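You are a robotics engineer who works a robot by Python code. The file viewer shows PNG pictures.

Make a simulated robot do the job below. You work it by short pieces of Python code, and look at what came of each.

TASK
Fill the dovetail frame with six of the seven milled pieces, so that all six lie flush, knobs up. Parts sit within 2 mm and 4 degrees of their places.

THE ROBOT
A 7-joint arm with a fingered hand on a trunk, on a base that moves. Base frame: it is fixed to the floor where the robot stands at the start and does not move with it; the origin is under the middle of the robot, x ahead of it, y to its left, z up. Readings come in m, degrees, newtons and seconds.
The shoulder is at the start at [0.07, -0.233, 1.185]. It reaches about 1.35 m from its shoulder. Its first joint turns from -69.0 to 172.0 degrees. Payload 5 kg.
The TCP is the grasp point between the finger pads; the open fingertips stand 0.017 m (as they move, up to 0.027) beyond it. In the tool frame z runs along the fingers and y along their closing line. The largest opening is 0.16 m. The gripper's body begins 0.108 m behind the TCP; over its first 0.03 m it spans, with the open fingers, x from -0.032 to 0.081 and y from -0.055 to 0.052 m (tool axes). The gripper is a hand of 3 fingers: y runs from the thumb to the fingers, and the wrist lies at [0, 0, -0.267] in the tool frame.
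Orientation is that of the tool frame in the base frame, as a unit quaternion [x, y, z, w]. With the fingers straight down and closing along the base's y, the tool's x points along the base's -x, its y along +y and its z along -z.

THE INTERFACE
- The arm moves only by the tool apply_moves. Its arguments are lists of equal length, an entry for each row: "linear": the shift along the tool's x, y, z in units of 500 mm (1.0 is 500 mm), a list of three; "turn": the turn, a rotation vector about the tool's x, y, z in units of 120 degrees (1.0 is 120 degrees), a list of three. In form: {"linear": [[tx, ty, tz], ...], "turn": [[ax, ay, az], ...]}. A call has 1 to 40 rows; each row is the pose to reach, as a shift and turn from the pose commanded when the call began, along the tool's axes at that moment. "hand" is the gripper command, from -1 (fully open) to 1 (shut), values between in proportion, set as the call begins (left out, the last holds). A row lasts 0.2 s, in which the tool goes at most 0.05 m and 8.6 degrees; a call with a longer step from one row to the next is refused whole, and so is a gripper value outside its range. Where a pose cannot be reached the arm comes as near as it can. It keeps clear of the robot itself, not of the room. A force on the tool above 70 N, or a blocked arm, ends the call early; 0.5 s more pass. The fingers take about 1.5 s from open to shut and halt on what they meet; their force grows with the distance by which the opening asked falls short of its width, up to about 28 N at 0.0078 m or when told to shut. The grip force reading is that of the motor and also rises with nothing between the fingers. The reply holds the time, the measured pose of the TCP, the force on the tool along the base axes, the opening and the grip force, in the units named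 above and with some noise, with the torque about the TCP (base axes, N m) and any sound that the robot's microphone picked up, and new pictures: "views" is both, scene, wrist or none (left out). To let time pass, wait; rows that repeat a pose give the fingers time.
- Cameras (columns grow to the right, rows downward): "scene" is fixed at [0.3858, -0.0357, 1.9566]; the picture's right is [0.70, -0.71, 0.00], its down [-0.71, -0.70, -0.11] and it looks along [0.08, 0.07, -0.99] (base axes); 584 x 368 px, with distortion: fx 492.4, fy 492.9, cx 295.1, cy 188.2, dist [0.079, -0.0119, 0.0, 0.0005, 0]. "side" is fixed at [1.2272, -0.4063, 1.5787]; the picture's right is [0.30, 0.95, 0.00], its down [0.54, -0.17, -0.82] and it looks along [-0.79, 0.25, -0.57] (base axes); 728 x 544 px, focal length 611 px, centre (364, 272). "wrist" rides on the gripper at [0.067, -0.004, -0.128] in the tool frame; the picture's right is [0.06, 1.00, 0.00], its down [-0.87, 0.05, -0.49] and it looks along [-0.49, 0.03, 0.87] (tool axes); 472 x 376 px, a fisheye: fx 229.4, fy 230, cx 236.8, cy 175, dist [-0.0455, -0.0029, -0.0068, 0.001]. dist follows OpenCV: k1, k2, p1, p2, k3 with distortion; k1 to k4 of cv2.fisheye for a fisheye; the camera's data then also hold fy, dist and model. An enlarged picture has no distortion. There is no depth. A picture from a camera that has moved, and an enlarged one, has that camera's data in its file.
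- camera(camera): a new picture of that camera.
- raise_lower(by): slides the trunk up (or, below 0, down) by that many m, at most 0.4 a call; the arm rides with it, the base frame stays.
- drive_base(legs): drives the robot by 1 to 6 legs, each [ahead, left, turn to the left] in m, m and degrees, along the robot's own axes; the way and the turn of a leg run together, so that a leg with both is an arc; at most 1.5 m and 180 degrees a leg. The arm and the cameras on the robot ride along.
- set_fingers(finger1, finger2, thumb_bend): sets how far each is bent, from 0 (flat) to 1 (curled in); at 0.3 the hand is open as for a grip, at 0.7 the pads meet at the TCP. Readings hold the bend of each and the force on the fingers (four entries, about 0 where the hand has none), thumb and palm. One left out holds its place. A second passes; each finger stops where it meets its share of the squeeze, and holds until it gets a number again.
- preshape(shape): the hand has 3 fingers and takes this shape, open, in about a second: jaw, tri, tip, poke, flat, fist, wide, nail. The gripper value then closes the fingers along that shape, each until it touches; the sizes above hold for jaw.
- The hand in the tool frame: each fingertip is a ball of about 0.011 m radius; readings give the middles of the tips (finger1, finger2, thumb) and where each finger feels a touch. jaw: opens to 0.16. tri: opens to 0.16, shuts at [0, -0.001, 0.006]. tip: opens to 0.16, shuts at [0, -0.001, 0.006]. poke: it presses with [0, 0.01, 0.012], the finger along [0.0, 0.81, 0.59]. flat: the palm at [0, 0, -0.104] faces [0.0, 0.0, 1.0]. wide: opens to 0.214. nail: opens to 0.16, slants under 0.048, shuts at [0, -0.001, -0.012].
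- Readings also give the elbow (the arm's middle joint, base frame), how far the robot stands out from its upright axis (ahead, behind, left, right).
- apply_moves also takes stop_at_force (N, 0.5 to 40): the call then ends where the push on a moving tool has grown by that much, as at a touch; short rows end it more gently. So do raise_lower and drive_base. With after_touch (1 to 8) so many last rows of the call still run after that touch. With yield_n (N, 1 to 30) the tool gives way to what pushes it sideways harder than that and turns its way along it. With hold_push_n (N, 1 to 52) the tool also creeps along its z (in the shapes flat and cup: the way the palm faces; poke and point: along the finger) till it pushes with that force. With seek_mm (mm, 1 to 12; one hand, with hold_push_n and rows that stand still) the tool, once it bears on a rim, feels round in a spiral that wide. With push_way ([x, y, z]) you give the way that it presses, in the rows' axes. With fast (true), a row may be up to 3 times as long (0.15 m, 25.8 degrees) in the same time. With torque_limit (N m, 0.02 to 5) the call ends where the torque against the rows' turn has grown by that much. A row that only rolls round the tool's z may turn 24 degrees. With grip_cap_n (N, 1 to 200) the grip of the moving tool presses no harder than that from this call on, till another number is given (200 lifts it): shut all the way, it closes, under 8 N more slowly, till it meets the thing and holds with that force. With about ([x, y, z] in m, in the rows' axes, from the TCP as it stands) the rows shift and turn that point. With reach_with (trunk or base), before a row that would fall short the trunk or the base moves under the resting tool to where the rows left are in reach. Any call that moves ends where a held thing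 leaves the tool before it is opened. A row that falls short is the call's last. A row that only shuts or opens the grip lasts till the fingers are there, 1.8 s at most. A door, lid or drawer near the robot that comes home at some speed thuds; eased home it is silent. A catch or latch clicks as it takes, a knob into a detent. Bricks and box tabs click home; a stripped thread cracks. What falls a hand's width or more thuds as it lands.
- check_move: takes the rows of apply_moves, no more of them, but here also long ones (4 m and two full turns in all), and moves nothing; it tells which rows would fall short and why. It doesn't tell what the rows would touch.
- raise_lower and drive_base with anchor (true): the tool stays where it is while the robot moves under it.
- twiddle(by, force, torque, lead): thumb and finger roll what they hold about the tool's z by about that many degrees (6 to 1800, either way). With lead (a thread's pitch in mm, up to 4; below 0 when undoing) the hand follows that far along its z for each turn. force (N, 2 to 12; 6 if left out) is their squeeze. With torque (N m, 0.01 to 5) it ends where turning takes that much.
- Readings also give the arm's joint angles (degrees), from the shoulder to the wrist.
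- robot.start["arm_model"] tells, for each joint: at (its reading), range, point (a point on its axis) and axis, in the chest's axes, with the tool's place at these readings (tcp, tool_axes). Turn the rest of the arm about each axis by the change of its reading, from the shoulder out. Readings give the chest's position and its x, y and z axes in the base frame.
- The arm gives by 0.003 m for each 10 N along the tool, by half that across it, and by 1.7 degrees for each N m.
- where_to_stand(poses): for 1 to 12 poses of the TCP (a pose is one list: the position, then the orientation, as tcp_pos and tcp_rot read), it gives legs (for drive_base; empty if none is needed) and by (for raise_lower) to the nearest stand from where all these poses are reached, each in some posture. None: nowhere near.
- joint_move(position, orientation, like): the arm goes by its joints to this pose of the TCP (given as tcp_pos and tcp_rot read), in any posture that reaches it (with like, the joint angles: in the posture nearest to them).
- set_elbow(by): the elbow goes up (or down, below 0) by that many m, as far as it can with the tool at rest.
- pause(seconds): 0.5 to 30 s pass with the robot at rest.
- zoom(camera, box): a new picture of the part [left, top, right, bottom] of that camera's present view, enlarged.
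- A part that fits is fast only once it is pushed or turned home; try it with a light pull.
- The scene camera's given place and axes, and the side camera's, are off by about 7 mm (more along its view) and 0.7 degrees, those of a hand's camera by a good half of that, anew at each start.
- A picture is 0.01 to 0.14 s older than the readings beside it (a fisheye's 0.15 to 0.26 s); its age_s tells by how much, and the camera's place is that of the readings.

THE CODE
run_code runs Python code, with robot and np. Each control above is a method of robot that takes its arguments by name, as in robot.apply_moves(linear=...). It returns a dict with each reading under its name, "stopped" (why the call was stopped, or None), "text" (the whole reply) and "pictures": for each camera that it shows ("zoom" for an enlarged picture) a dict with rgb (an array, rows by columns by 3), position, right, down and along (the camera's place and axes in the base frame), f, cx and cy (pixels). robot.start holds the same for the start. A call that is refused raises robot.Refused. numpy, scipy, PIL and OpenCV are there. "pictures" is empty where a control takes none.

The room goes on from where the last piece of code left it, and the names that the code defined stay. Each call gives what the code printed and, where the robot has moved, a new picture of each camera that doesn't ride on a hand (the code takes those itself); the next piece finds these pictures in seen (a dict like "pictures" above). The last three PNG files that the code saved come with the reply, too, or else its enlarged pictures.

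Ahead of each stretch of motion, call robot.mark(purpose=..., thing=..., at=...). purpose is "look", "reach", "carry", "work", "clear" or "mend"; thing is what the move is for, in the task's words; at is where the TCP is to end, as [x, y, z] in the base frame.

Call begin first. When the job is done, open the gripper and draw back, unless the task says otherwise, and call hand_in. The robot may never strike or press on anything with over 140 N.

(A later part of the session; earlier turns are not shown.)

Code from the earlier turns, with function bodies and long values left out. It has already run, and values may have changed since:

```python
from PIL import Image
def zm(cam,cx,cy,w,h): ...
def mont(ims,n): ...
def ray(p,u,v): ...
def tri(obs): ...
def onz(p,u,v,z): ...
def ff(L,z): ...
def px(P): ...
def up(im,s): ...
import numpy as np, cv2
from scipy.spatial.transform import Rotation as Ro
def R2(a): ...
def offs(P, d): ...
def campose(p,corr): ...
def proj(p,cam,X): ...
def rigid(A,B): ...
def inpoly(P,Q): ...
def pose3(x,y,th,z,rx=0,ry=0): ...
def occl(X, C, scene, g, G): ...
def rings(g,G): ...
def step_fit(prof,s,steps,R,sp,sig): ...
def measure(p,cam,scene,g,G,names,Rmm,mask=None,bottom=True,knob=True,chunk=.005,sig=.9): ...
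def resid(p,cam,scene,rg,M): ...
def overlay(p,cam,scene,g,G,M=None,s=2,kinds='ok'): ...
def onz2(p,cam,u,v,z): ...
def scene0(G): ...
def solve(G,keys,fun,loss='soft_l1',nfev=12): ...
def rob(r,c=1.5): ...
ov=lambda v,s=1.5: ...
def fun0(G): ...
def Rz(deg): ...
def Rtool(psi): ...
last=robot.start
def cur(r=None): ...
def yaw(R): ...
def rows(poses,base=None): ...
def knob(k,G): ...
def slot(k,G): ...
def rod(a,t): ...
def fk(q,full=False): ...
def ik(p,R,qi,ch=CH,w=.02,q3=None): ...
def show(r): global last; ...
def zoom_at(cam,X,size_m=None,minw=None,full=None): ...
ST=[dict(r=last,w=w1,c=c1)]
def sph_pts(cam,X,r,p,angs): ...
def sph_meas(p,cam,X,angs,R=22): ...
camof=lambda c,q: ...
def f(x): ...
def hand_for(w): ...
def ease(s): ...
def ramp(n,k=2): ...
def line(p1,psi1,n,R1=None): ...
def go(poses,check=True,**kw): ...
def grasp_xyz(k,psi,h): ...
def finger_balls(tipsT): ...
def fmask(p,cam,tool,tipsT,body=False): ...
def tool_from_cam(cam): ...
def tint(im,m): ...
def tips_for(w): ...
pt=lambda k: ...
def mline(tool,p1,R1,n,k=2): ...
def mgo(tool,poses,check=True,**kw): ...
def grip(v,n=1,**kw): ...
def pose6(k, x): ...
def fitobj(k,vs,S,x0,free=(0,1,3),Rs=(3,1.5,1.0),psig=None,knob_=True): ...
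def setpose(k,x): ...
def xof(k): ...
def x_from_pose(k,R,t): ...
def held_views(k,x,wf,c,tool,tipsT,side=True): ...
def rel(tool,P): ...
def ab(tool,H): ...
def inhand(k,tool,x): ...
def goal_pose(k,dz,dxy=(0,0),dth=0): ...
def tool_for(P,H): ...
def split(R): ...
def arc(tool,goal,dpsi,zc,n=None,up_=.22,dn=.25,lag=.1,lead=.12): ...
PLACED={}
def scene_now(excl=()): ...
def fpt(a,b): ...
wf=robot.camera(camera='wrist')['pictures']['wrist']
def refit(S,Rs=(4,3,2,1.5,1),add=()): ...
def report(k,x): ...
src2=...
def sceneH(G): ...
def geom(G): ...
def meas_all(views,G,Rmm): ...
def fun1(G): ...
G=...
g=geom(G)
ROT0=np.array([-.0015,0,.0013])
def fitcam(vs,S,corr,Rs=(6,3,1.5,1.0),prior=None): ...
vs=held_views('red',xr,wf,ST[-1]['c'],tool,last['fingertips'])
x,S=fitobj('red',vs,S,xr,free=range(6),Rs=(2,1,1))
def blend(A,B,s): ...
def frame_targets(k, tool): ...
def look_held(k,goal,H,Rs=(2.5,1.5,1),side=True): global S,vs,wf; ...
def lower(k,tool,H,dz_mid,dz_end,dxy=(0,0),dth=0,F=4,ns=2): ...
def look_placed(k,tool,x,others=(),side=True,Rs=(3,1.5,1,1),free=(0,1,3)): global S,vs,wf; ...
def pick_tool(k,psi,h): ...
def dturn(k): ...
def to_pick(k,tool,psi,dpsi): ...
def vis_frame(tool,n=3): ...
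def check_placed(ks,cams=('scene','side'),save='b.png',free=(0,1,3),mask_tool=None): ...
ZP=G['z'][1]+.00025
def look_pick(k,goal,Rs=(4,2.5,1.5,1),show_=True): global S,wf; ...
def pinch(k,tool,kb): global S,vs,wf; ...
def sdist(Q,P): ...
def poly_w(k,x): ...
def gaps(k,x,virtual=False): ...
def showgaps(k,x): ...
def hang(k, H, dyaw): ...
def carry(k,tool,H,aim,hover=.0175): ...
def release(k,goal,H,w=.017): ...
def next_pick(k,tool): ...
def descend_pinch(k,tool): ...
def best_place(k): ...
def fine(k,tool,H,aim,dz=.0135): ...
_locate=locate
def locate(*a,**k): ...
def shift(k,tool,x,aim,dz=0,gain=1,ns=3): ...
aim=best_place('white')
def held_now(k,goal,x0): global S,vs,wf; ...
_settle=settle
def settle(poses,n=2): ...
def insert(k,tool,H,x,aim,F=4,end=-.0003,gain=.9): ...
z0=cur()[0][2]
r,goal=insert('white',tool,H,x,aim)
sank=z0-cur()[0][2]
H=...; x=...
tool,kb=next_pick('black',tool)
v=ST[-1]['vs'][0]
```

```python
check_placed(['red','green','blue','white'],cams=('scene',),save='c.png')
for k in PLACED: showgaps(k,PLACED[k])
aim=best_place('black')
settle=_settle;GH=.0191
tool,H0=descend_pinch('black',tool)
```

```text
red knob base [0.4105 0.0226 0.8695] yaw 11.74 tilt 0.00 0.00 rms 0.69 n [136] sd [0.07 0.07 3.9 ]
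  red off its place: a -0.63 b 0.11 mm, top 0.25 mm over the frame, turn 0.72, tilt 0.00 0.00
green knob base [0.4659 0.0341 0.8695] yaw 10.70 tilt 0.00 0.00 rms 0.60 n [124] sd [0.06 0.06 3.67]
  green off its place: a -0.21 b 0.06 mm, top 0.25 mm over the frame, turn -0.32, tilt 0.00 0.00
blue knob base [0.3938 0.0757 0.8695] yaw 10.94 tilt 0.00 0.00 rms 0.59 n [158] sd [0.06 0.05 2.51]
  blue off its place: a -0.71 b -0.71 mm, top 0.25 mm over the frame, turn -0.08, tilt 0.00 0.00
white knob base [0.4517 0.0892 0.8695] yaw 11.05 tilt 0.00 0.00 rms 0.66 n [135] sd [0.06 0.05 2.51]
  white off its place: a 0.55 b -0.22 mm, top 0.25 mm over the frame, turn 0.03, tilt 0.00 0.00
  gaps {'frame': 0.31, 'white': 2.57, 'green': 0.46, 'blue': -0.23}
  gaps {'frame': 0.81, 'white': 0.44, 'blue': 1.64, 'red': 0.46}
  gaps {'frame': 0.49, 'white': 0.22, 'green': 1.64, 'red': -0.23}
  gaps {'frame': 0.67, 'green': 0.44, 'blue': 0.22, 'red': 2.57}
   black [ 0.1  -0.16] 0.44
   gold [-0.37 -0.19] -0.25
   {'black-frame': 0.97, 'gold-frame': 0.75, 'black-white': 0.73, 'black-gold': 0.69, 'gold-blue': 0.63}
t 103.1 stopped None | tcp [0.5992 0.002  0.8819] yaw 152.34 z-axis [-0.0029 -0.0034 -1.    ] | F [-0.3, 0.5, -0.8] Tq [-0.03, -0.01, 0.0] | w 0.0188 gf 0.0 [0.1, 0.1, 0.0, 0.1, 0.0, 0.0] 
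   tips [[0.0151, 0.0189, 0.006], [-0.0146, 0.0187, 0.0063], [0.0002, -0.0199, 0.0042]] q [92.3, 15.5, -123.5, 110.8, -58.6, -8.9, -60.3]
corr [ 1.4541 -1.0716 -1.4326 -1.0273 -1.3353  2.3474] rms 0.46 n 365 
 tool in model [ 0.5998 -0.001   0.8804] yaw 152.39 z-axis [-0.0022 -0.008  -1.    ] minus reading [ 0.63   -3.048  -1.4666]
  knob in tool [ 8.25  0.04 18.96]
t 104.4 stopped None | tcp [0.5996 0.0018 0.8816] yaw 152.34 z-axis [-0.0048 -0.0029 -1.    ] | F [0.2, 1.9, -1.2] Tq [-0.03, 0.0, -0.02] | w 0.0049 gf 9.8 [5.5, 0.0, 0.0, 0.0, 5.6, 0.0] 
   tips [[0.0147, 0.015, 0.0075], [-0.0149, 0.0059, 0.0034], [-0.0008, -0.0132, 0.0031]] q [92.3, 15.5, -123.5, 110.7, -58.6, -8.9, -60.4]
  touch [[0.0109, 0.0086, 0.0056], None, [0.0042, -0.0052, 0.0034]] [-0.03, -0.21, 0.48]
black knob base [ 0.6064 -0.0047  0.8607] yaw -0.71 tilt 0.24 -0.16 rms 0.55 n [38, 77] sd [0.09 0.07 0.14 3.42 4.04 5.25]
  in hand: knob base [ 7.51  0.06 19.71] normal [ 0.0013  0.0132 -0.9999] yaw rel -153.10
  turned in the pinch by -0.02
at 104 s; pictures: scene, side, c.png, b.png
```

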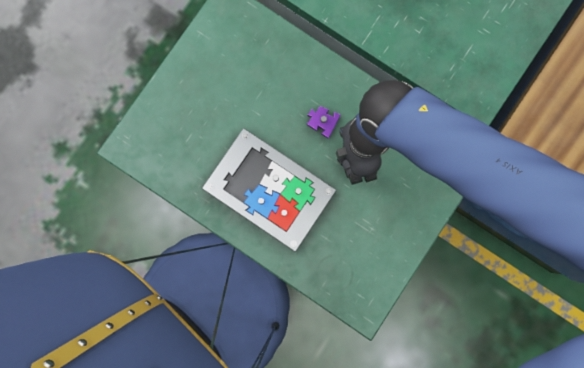

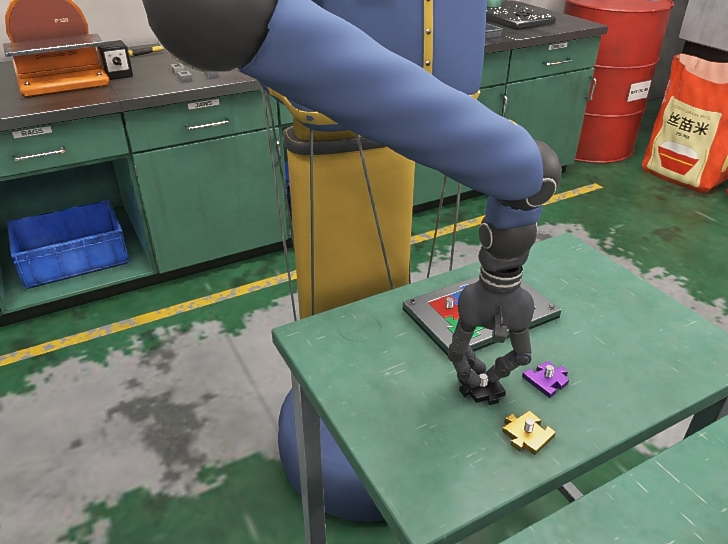

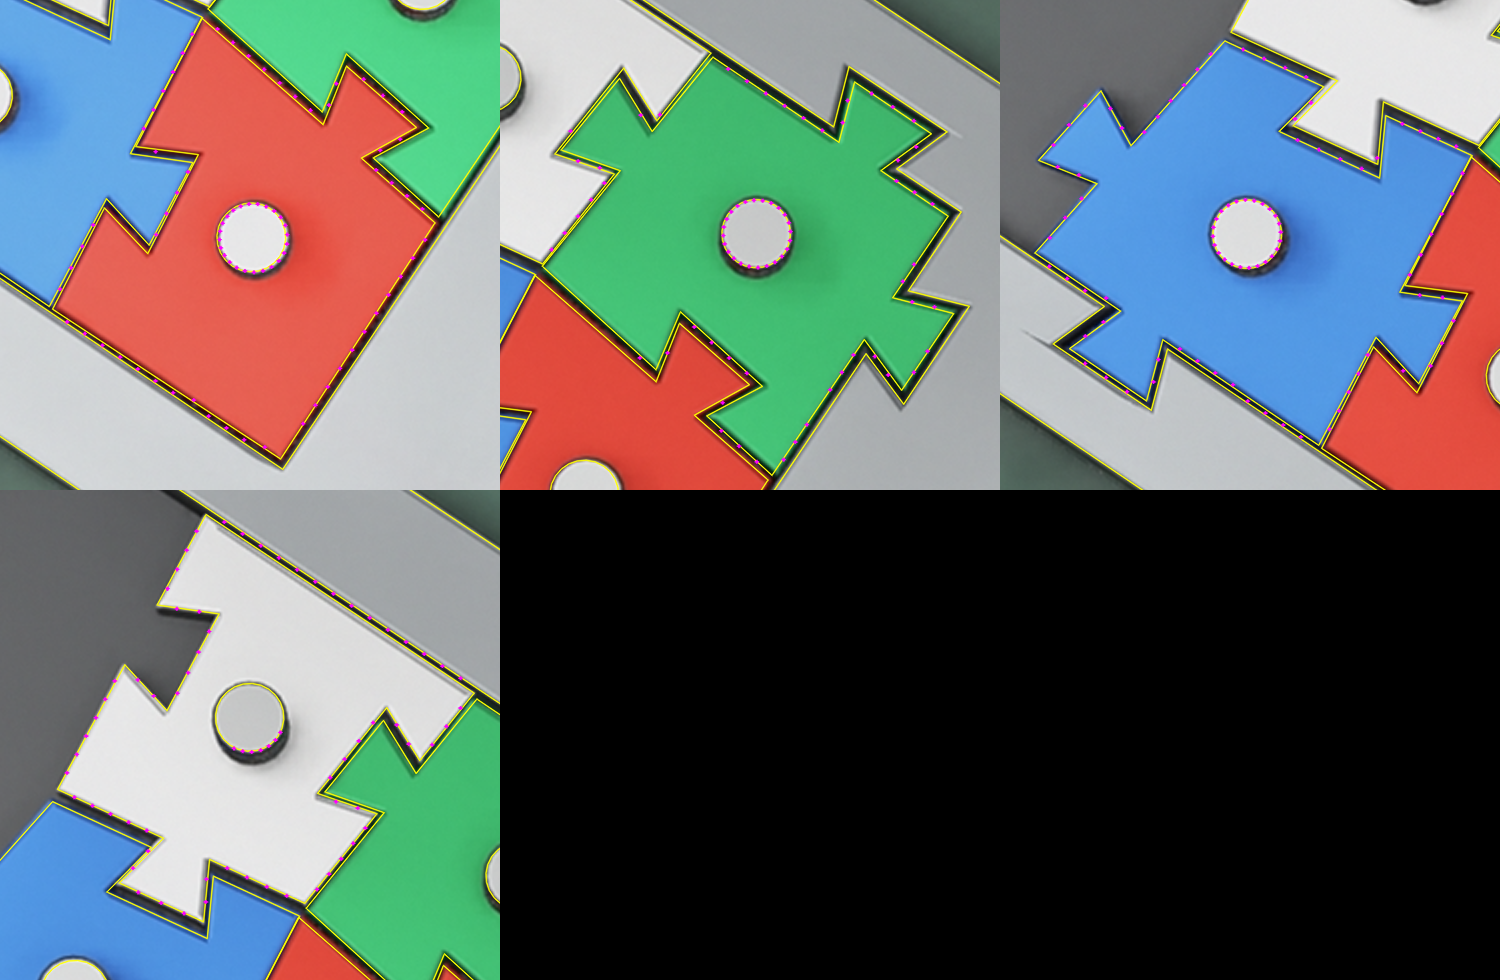

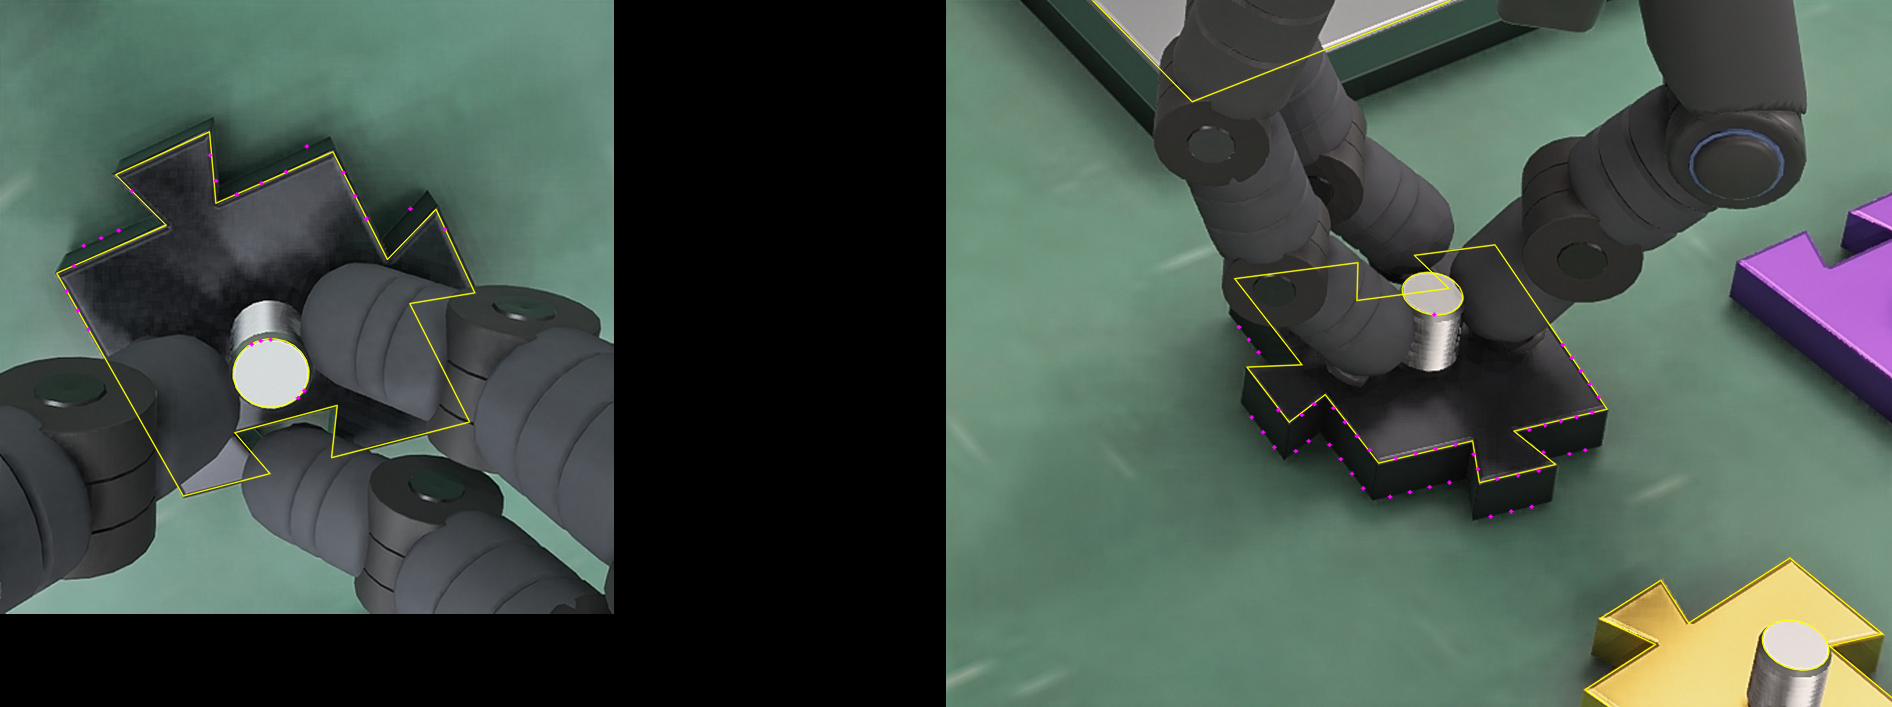

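```python
src2=src2.replace("amp<12","amp<AMP[0]").replace("cost+.02*tot+30","cost+.02*tot+AMP[1]");AMP=[7,12];exec(src2)
NRM=np.array([.036,.058,-.998]);NRM/=np.linalg.norm(NRM)
H=hang('black',H0,3.5)
def settle(poses,n=2): return poses+[poses[-1]]*max(n,3)
goal=carry('black',tool,H,aim,hover=.018);print(last.get('touch'))
tool,H,x=look_held('black',goal,H,Rs=(4,2.5,1.5,1));showgaps('black',x)
def bright(im): return (255*(im/255.)**.55).astype(np.uint8)
Image.fromarray(mont([bright(up(vs[0]['p']['rgb'],1.6)),bright(up(vs[1]['p']['rgb'][120:450,170:560],2.3))],2)).save('a.png')
```

```text
t 108.4 stopped None | tcp [0.4371 0.1482 0.9089] yaw 161.11 z-axis [ 0.0184 -0.0598 -0.998 ] | F [0.0, -1.1, -2.7] Tq [0.02, 0.01, -0.03] | w 0.0031 gf 11.9 [8.7, 0.0, 0.1, 0.1, 8.7, 0.0] 
   tips [[0.0147, 0.015, 0.0075], [-0.0154, 0.0032, 0.0032], [0.0005, -0.0124, 0.0039]] q [91.5, -5.2, -119.0, 117.1, -66.7, -10.9, -41.2]
[[0.0111, 0.0078, 0.0063], None, [0.0033, -0.0036, 0.0051]]
corr [ 3.7371 -4.3783 -3.4546 -3.1087 -4.8196 -4.0753] rms 0.70 n 561 
 tool in model [0.4385 0.1435 0.9092] yaw 161.20 z-axis [ 0.0189 -0.0577 -0.9982] minus reading [ 1.3859 -4.7415  0.2724]
  tool vs goal [ 0.95 -1.42  2.55] yaw 0.15
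black knob base [0.447  0.1396 0.8894] yaw 13.94 tilt 1.75 -0.76 rms 0.71 n [25, 76] sd [0.12 0.09 0.12 3.87 3.66 4.74]
  in hand: knob base [ 8.6  -0.12 20.15] normal [ 0.0337  0.0816 -0.9961] yaw rel -147.26
  black off its place: a 2.01 b -2.70 mm, top 20.16 mm over the frame, turn 2.92, tilt 1.75 -0.76
  gaps {'frame': -1.86, 'white': -2.41}
at 108 s; pictures: scene, side, b.png, a.png
```

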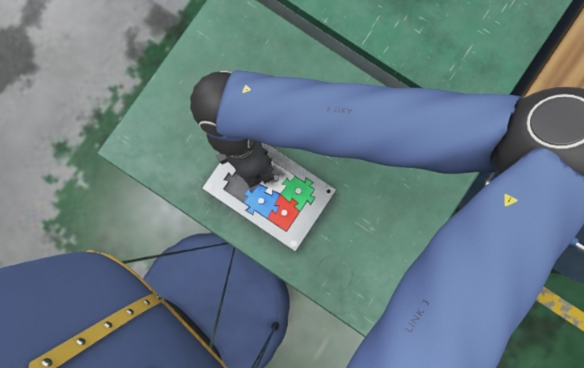

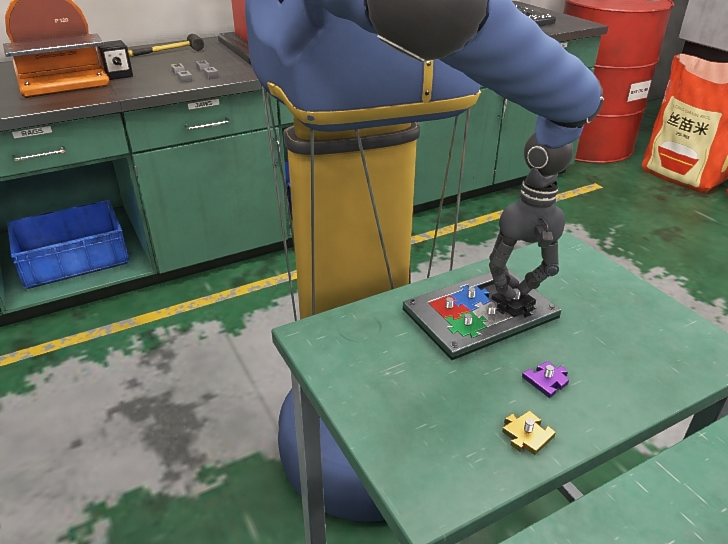

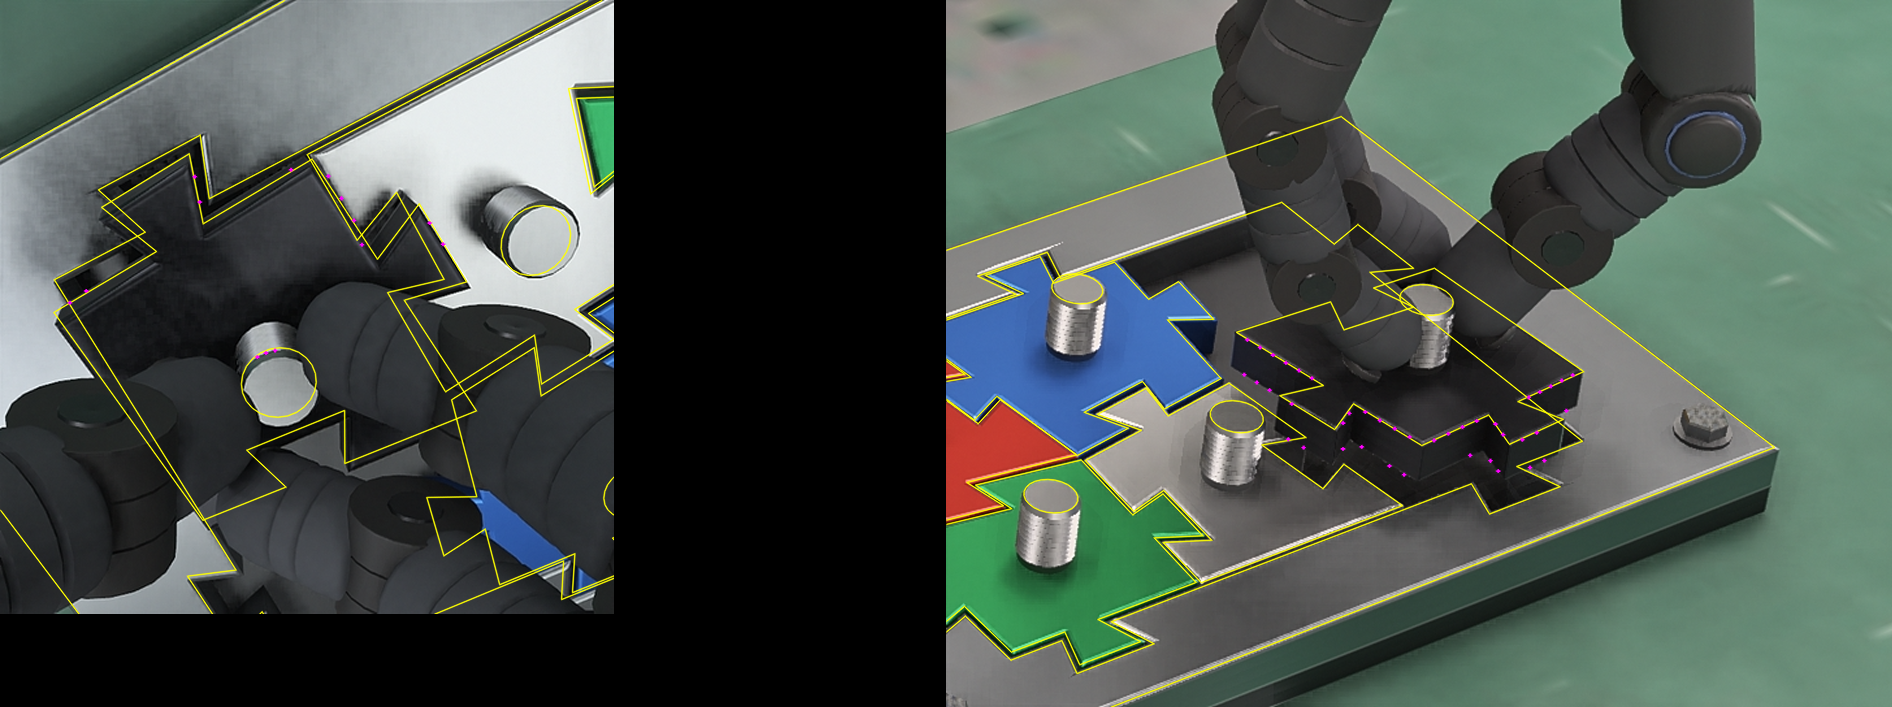

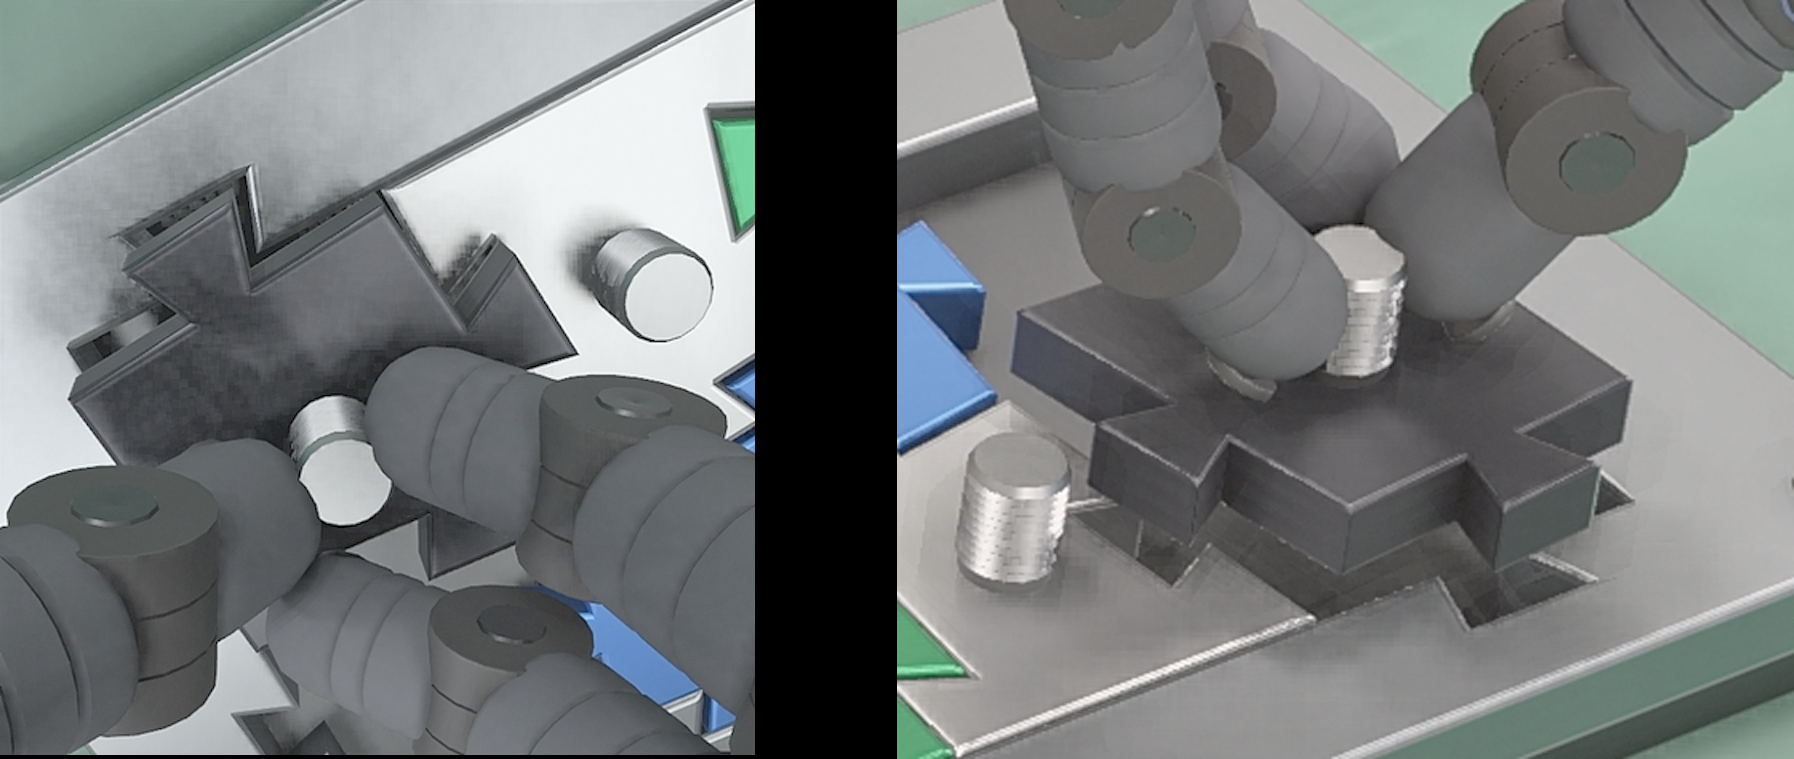

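```python
AMP=[12,30]
CF=np.r_[np.array([2.0,-4.2,-2.0])*1e-3,ROT0]
def locate_f(k,goal,H,Rs=(3,2,1.5,1)):
    global wf,S
    wf=robot.camera(camera='wrist')['pictures']['wrist'];S=scene_now([k]);S[k]=ab(goal,H)
    t0=tool_from_cam(campose(wf,CF));S[k]=ab(t0,H);cam=campose(wf,CF);m=fmask(wf,cam,t0,last['fingertips'])
    tg=frame_targets(k,t0)
    for o in PLACED:
        if o==k: continue
        u=proj(wf,cam,PLACED[o][None,:3])[0]
        if 15<u[1]<300 and np.hypot(u[0]-237,u[1]-175)<215 and not m[int(u[1]),int(u[0])]: tg.append(([o],PLACED[o][:3],.09))
    return _locate(tg,S,last['fingertips'],wf=wf,Rs=Rs,c0=CF)
def fit_held(k,tool,H,Rs=(2.5,1.5,1,1),gam=False,x0=None):
    global vs,S
    x0=x_from_pose(k,*ab(tool,H)) if x0 is None else x0;vs=held_views(k,x0,wf,ST[-1]['c'],tool,last['fingertips'])
    if gam:
        for v in vs: v['p']=dict(v['p'],rgb=np.clip(400*(v['p']['rgb']/255.)**.6,0,255).astype(np.uint8) )
    x,S=fitobj(k,vs,S,x0,free=range(6),Rs=Rs,psig=[.002,.002,.001,.05,.03,.03]);H=inhand(k,tool,x);report(k,x);showgaps(k,x)
    Image.fromarray(mont([overlay(vs[0]['p'],vs[0]['cam'],{k:S[k]},g,G,vs[0]['M'],1.8),overlay(vs[1]['p'],vs[1]['cam'],{k:S[k]},g,G,vs[1]['M'],2.6)[330:1180,430:1460]],2)).save('b.png')
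    return H,x
Hg=hang('black',H0,5.8)
tool=locate_f('black',goal,Hg)
H,x=fit_held('black',tool,Hg,gam=True)
```

```text
corr [ 1.9061 -4.4067 -2.3006 -0.2607 -1.5167  3.1064] rms 0.53 n 824 
 tool in model [0.4387 0.1447 0.9079] yaw 160.93 z-axis [ 0.0199 -0.0646 -0.9977] minus reading [ 1.5853 -3.4949 -1.0141]
black knob base [0.4458 0.1404 0.8884] yaw 14.82 tilt 1.51 -0.10 rms 0.63 n [31, 82] sd [0.1  0.08 0.11 4.16 3.72 4.63]
  in hand: knob base [ 7.39  0.68 19.85] normal [ 0.0468  0.08   -0.9957] yaw rel -146.11
  black off its place: a 0.97 b -1.76 mm, top 19.21 mm over the frame, turn 3.80, tilt 1.51 -0.10
  gaps {'frame': -1.14, 'white': -1.91}
at 108 s; pictures: a.png
```

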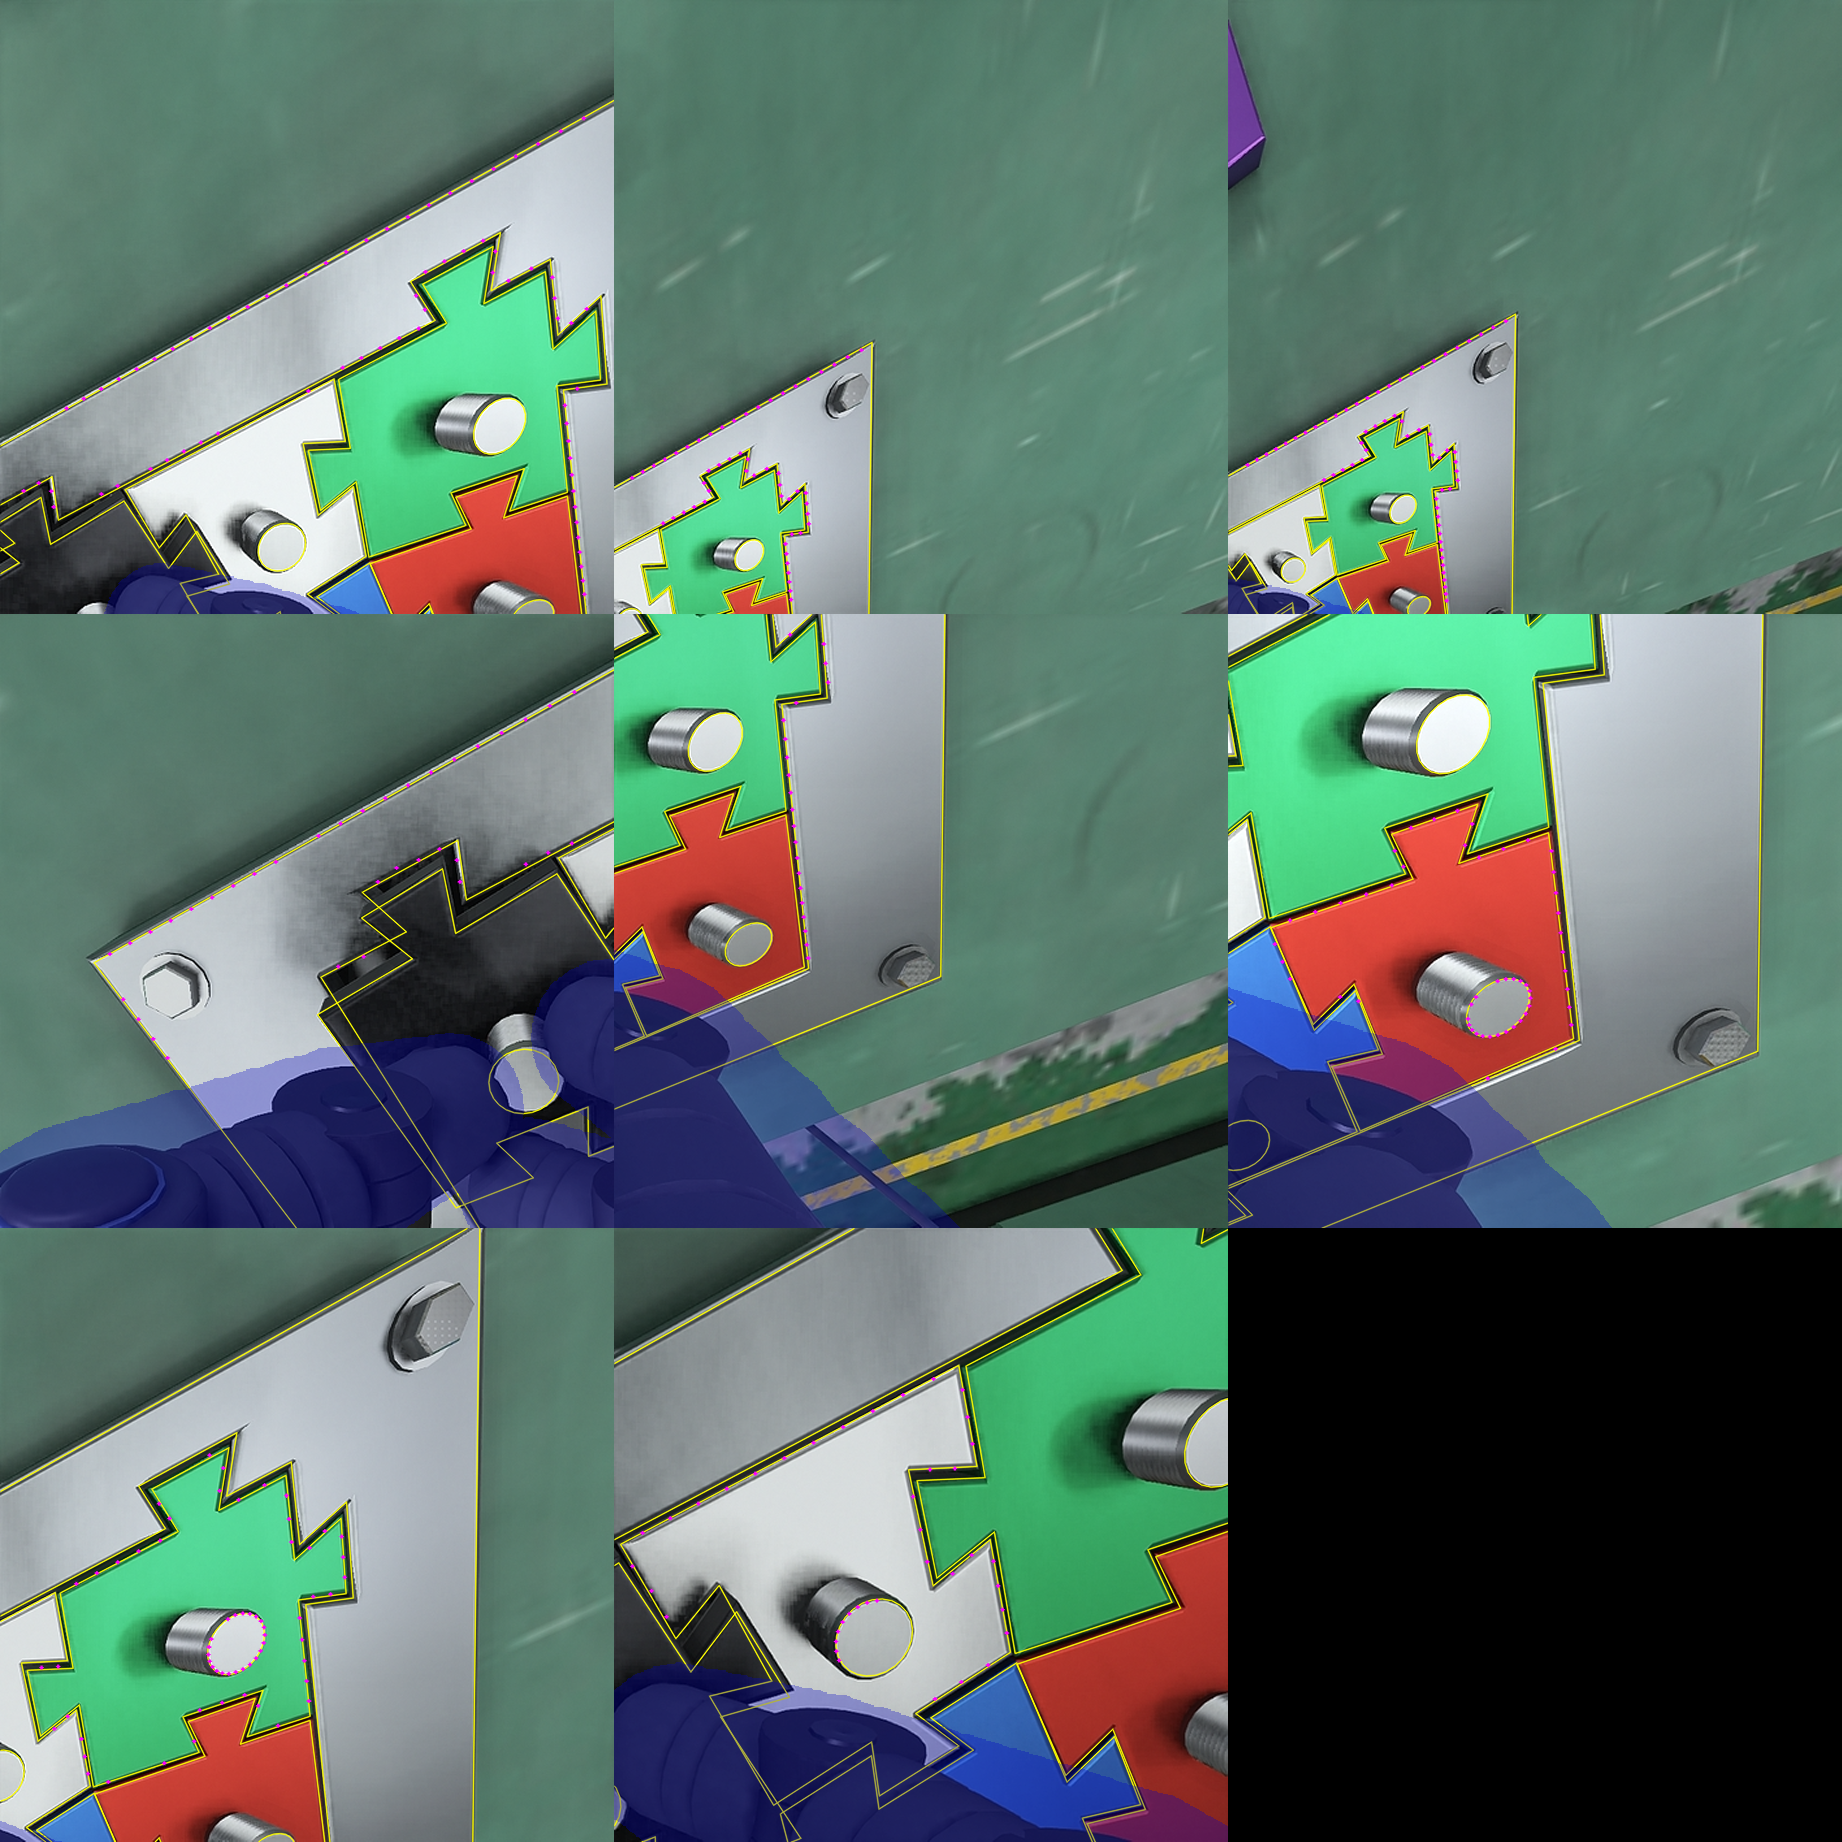

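View /workdir/runs/start0/b.png

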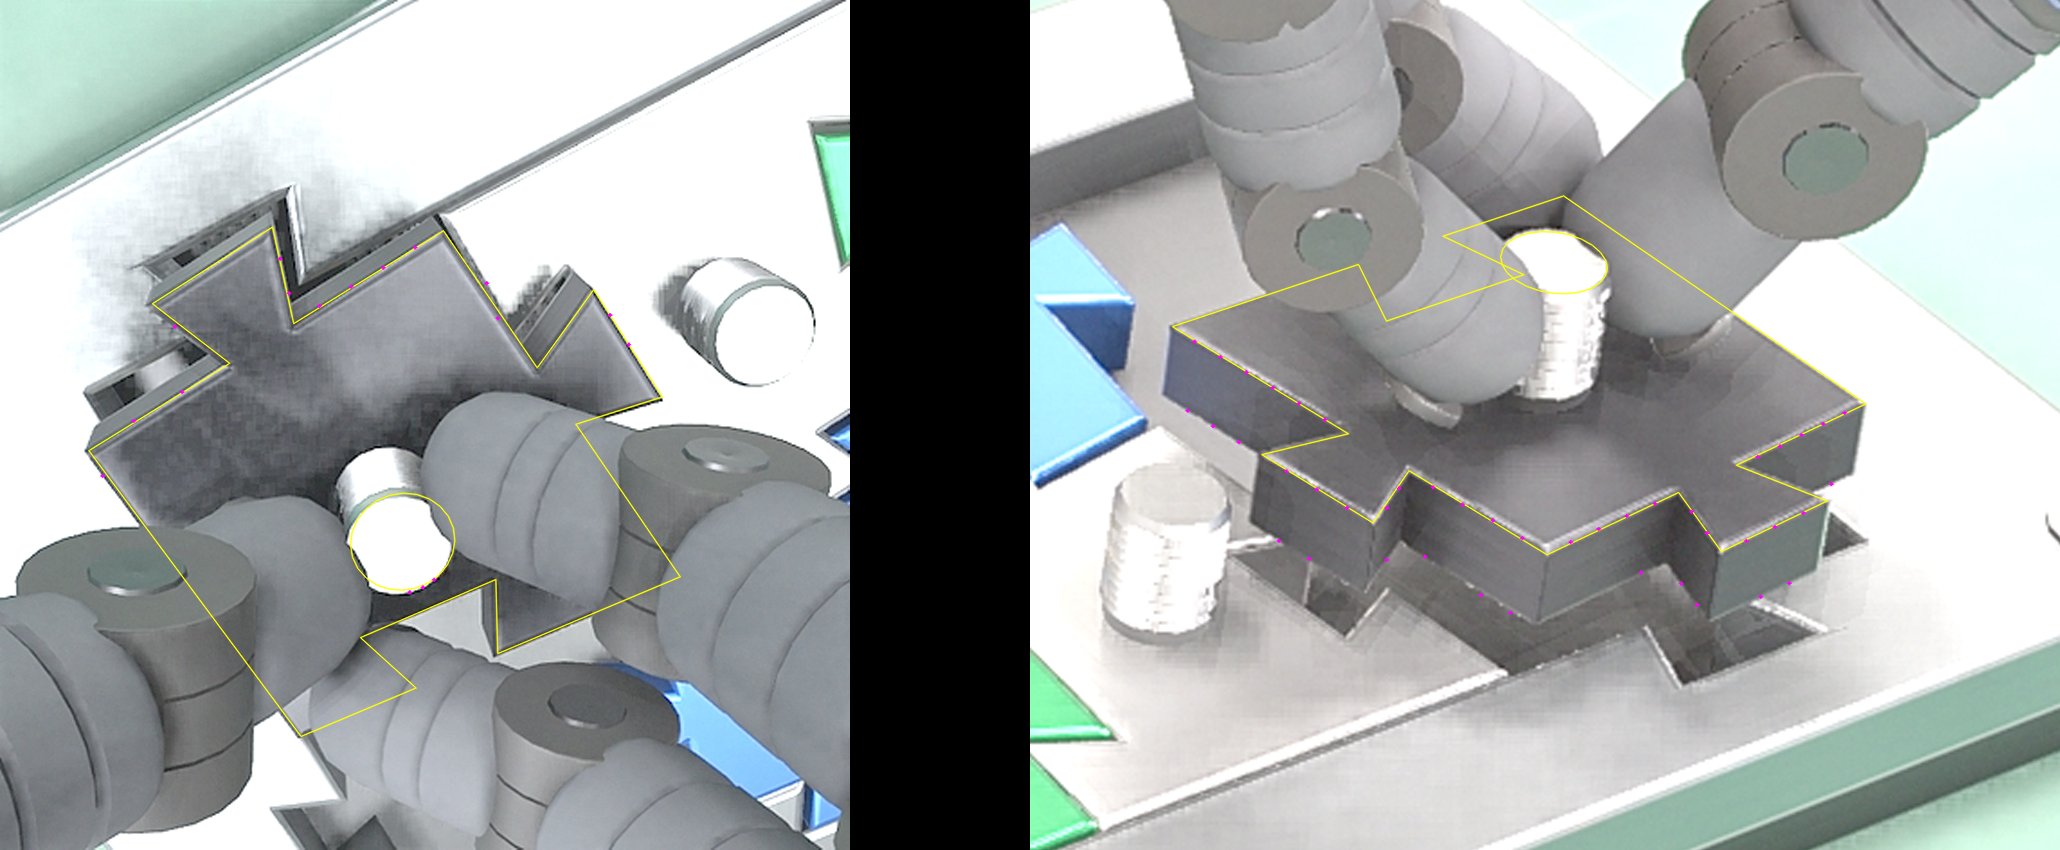

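```python
def fit_held(k,tool,H,Rs=(2,1.5,1,1),gam=False,x0=None):
    global vs,S
    x0=x_from_pose(k,*ab(tool,H)) if x0 is None else x0;vs=held_views(k,x0,wf,ST[-1]['c'],tool,last['fingertips'])
    if gam:
        for v in vs: v['p']=dict(v['p'],rgb=np.clip(330*(v['p']['rgb']/255.)**.55,0,255).astype(np.uint8) )
    x,S=fitobj(k,vs,S,x0,free=range(6),Rs=Rs,psig=[.001,.001,.001,.03,.02,.02]);H=inhand(k,tool,x);report(k,x);showgaps(k,x)
    Image.fromarray(mont([overlay(vs[0]['p'],vs[0]['cam'],{k:S[k]},g,G,vs[0]['M'],1.8),overlay(vs[1]['p'],vs[1]['cam'],{k:S[k]},g,G,vs[1]['M'],2.4)[280:1130,420:1330]],2)).save('b.png')
    return H,x
_loc0=_locate
def _locate(*a,**k):
    k['show_']=False;return _loc0(*a,**k)
r,goal=fine('black',tool,H,aim,dz=.0132)
tool=locate_f('black',goal,H);print((tool[0]-goal[0])*1e3)
H,x=fit_held('black',tool,H,gam=True);print('aim',R2(G['pframe'][2]).T@aim[0]*1e3,np.degrees(aim[1]))
```

```text
t 109.8 stopped None | tcp [0.4369 0.1511 0.9036] yaw 158.08 z-axis [ 0.0092 -0.0893 -0.996 ] | F [0.2, 0.4, -3.6] Tq [-0.01, 0.02, -0.03] | w 0.0031 gf 12.1 [8.5, 0.0, 0.1, 0.0, 8.8, 0.1] 
   tips [[0.0147, 0.015, 0.0075], [-0.0154, 0.0032, 0.0032], [0.0005, -0.0124, 0.0039]] q [90.9, -6.3, -119.1, 115.5, -67.8, -9.5, -38.3]
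corr [ 2.317  -3.8049 -2.205   0.9678 -1.6404  3.4469] rms 0.58 n 865 
 tool in model [0.4383 0.1476 0.9025] yaw 157.95 z-axis [ 0.0126 -0.0922 -0.9957] minus reading [ 1.4069 -3.5149 -1.0618]
[0.4526 0.5613 0.7674]
black knob base [0.4452 0.1423 0.8831] yaw 12.25 tilt -0.30 0.18 rms 0.59 n [28, 80] sd [0.13 0.12 0.13 5.07 3.74 4.54]
  in hand: knob base [ 7.41  0.7  19.91] normal [ 0.0473  0.0747 -0.9961] yaw rel -145.70
  black off its place: a 0.68 b 0.29 mm, top 13.90 mm over the frame, turn 1.23, tilt -0.30 0.18
  gaps {'frame': 0.09, 'white': -0.15}
aim [ 0.1009 -0.1623] 0.44458358758025357
at 110 s; pictures: scene, side, b.png
```

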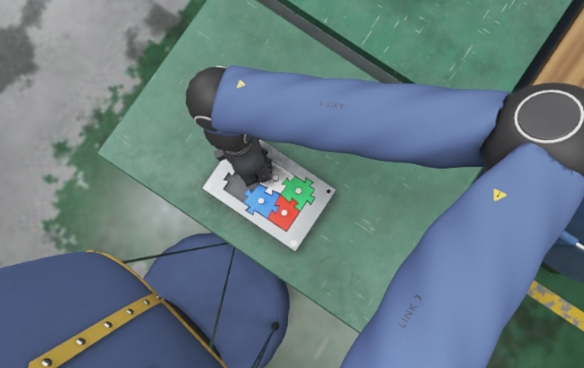

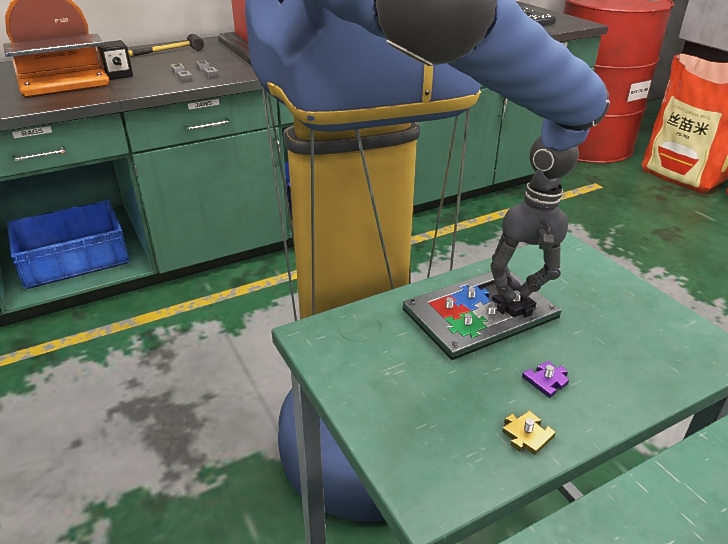

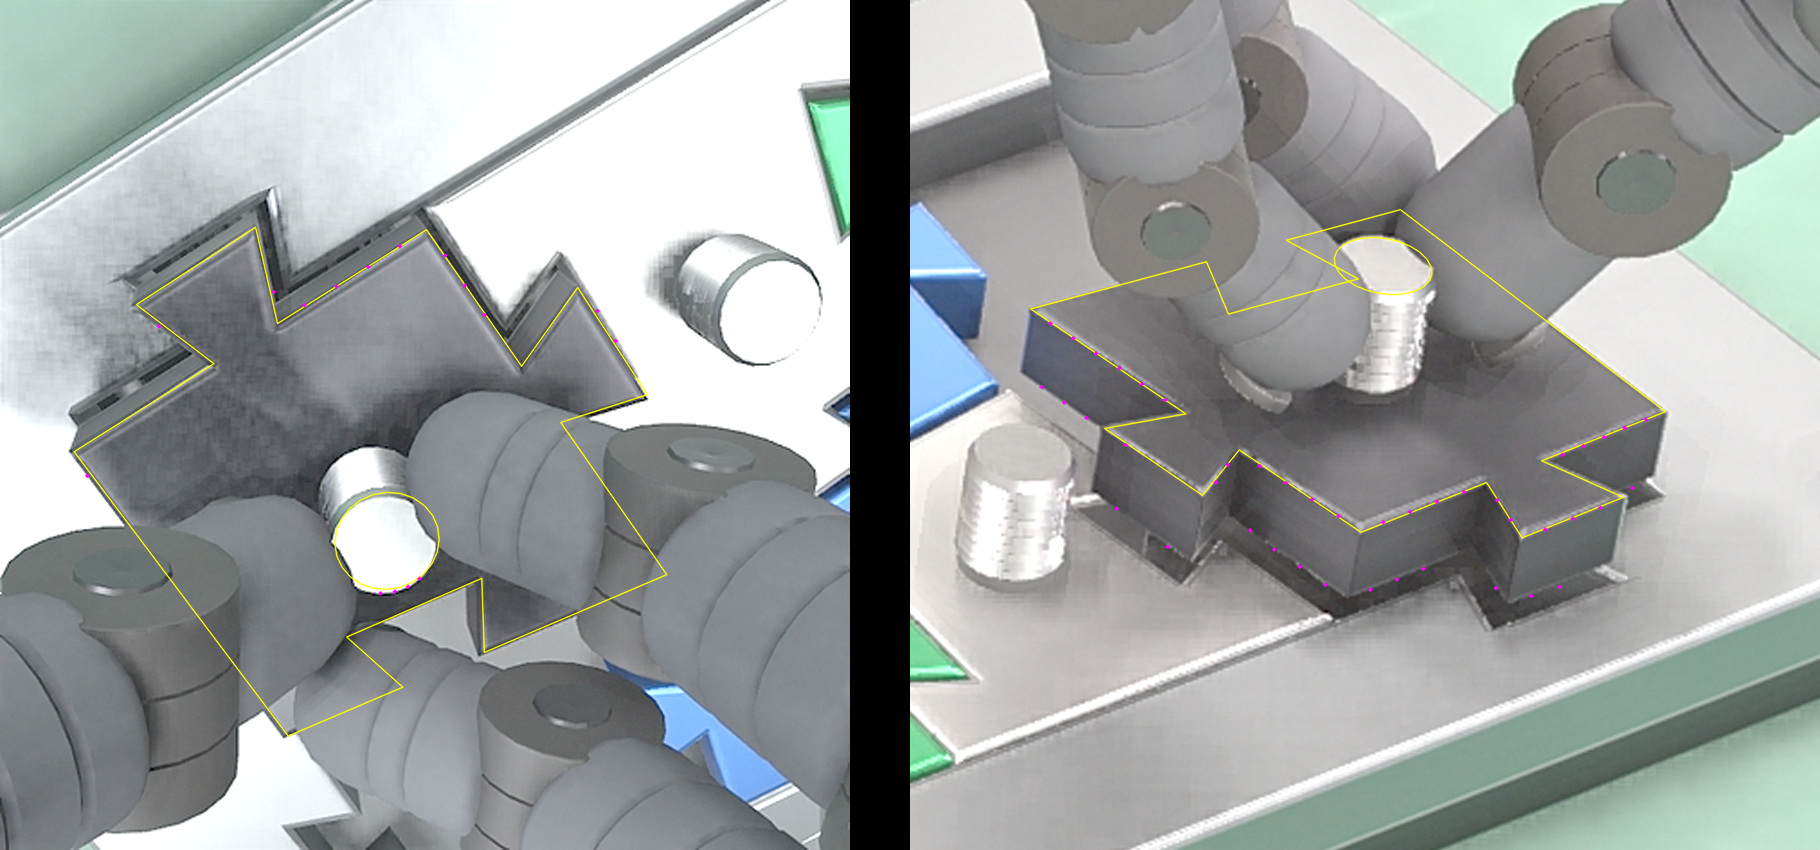

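```python
def release(k,goal,H,w=.017,gam=False):
    tool=locate_f(k,goal,H);H,x=fit_held(k,tool,H,gam=gam)
    if x[2]-ZP>.0015: print('NOT SEATED');return tool,x
    robot.mark(purpose='clear',thing=k+' piece',at=(cur()[0]+[0,0,.037]).tolist())
    r=grip(hand_for(w),n=1)
    PLACED[k]=np.r_[x[:2],ZP,x[3],0,0];tool=locate_f(k,tool,H)
    return tool,x
z0=cur()[0][2];aim2=(aim[0]+R2(G['pframe'][2])@[0,.0003],aim[1])
r,goal=insert('black',tool,H,x,aim2,F=5)
sank=z0-cur()[0][2];print('sank',sank)
if sank>.0115: tool,x=release('black',goal,H,gam=True)
else:
    tool=locate_f('black',goal,H);H,x=fit_held('black',tool,H,gam=True)
```

```text
t 111.8 stopped None | tcp [0.437  0.1509 0.8902] yaw 157.27 z-axis [ 0.0054 -0.0846 -0.9964] | F [0.0, 0.1, 0.2] Tq [0.02, -0.03, 0.02] | w 0.0022 gf 12.1 [9.6, 0.1, 0.0, 0.1, 10.0, 0.0] 
   tips [[0.0147, 0.015, 0.0075], [-0.0154, 0.0032, 0.0032], [0.0005, -0.0124, 0.0039]] q [89.7, -6.2, -119.9, 114.8, -67.3, -10.4, -38.3]
sank 0.013399999999999967
corr [ 2.3583 -3.4138 -2.6825 -0.4904 -1.0971  2.5294] rms 0.52 n 824 
 tool in model [0.4372 0.1461 0.8887] yaw 157.19 z-axis [ 0.0091 -0.0905 -0.9959] minus reading [ 0.1701 -4.8143 -1.4983]
black knob base [0.4447 0.1404 0.8687] yaw 12.87 tilt -2.38 1.20 rms 0.71 n [31, 61] sd [0.12 0.11 0.14 5.   6.37 4.91]
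  in hand: knob base [ 8.29  0.71 20.47] normal [ 0.0467  0.0337 -0.9983] yaw rel -144.32
  black off its place: a -0.12 b -1.54 mm, top -0.48 mm over the frame, turn 1.85, tilt -2.38 1.20
  gaps {'frame': 0.57, 'white': -0.65, 'blue': 2.28}
t 113.1 stopped None | tcp [0.4369 0.1508 0.8901] yaw 157.27 z-axis [ 0.0054 -0.0846 -0.9964] | F [0.4, -0.8, 2.9] Tq [0.07, -0.01, 0.03] | w 0.0192 gf 0.0 [0.1, 0.1, 0.1, 0.0, 3.4, 0.0] 
   tips [[0.0152, 0.0183, 0.0068], [-0.0152, 0.0178, 0.0067], [0.0002, -0.0208, 0.0041]] q [89.7, -6.2, -119.9, 114.8, -67.3, -10.5, -38.3]
corr [ 2.557  -3.8205 -2.8211 -0.2146 -0.2094  3.3065] rms 0.55 n 881 
 tool in model [0.4374 0.1456 0.8885] yaw 157.15 z-axis [ 0.0095 -0.0909 -0.9958] minus reading [ 0.4758 -5.2416 -1.5841]
at 113 s; pictures: scene, side, b.png
```

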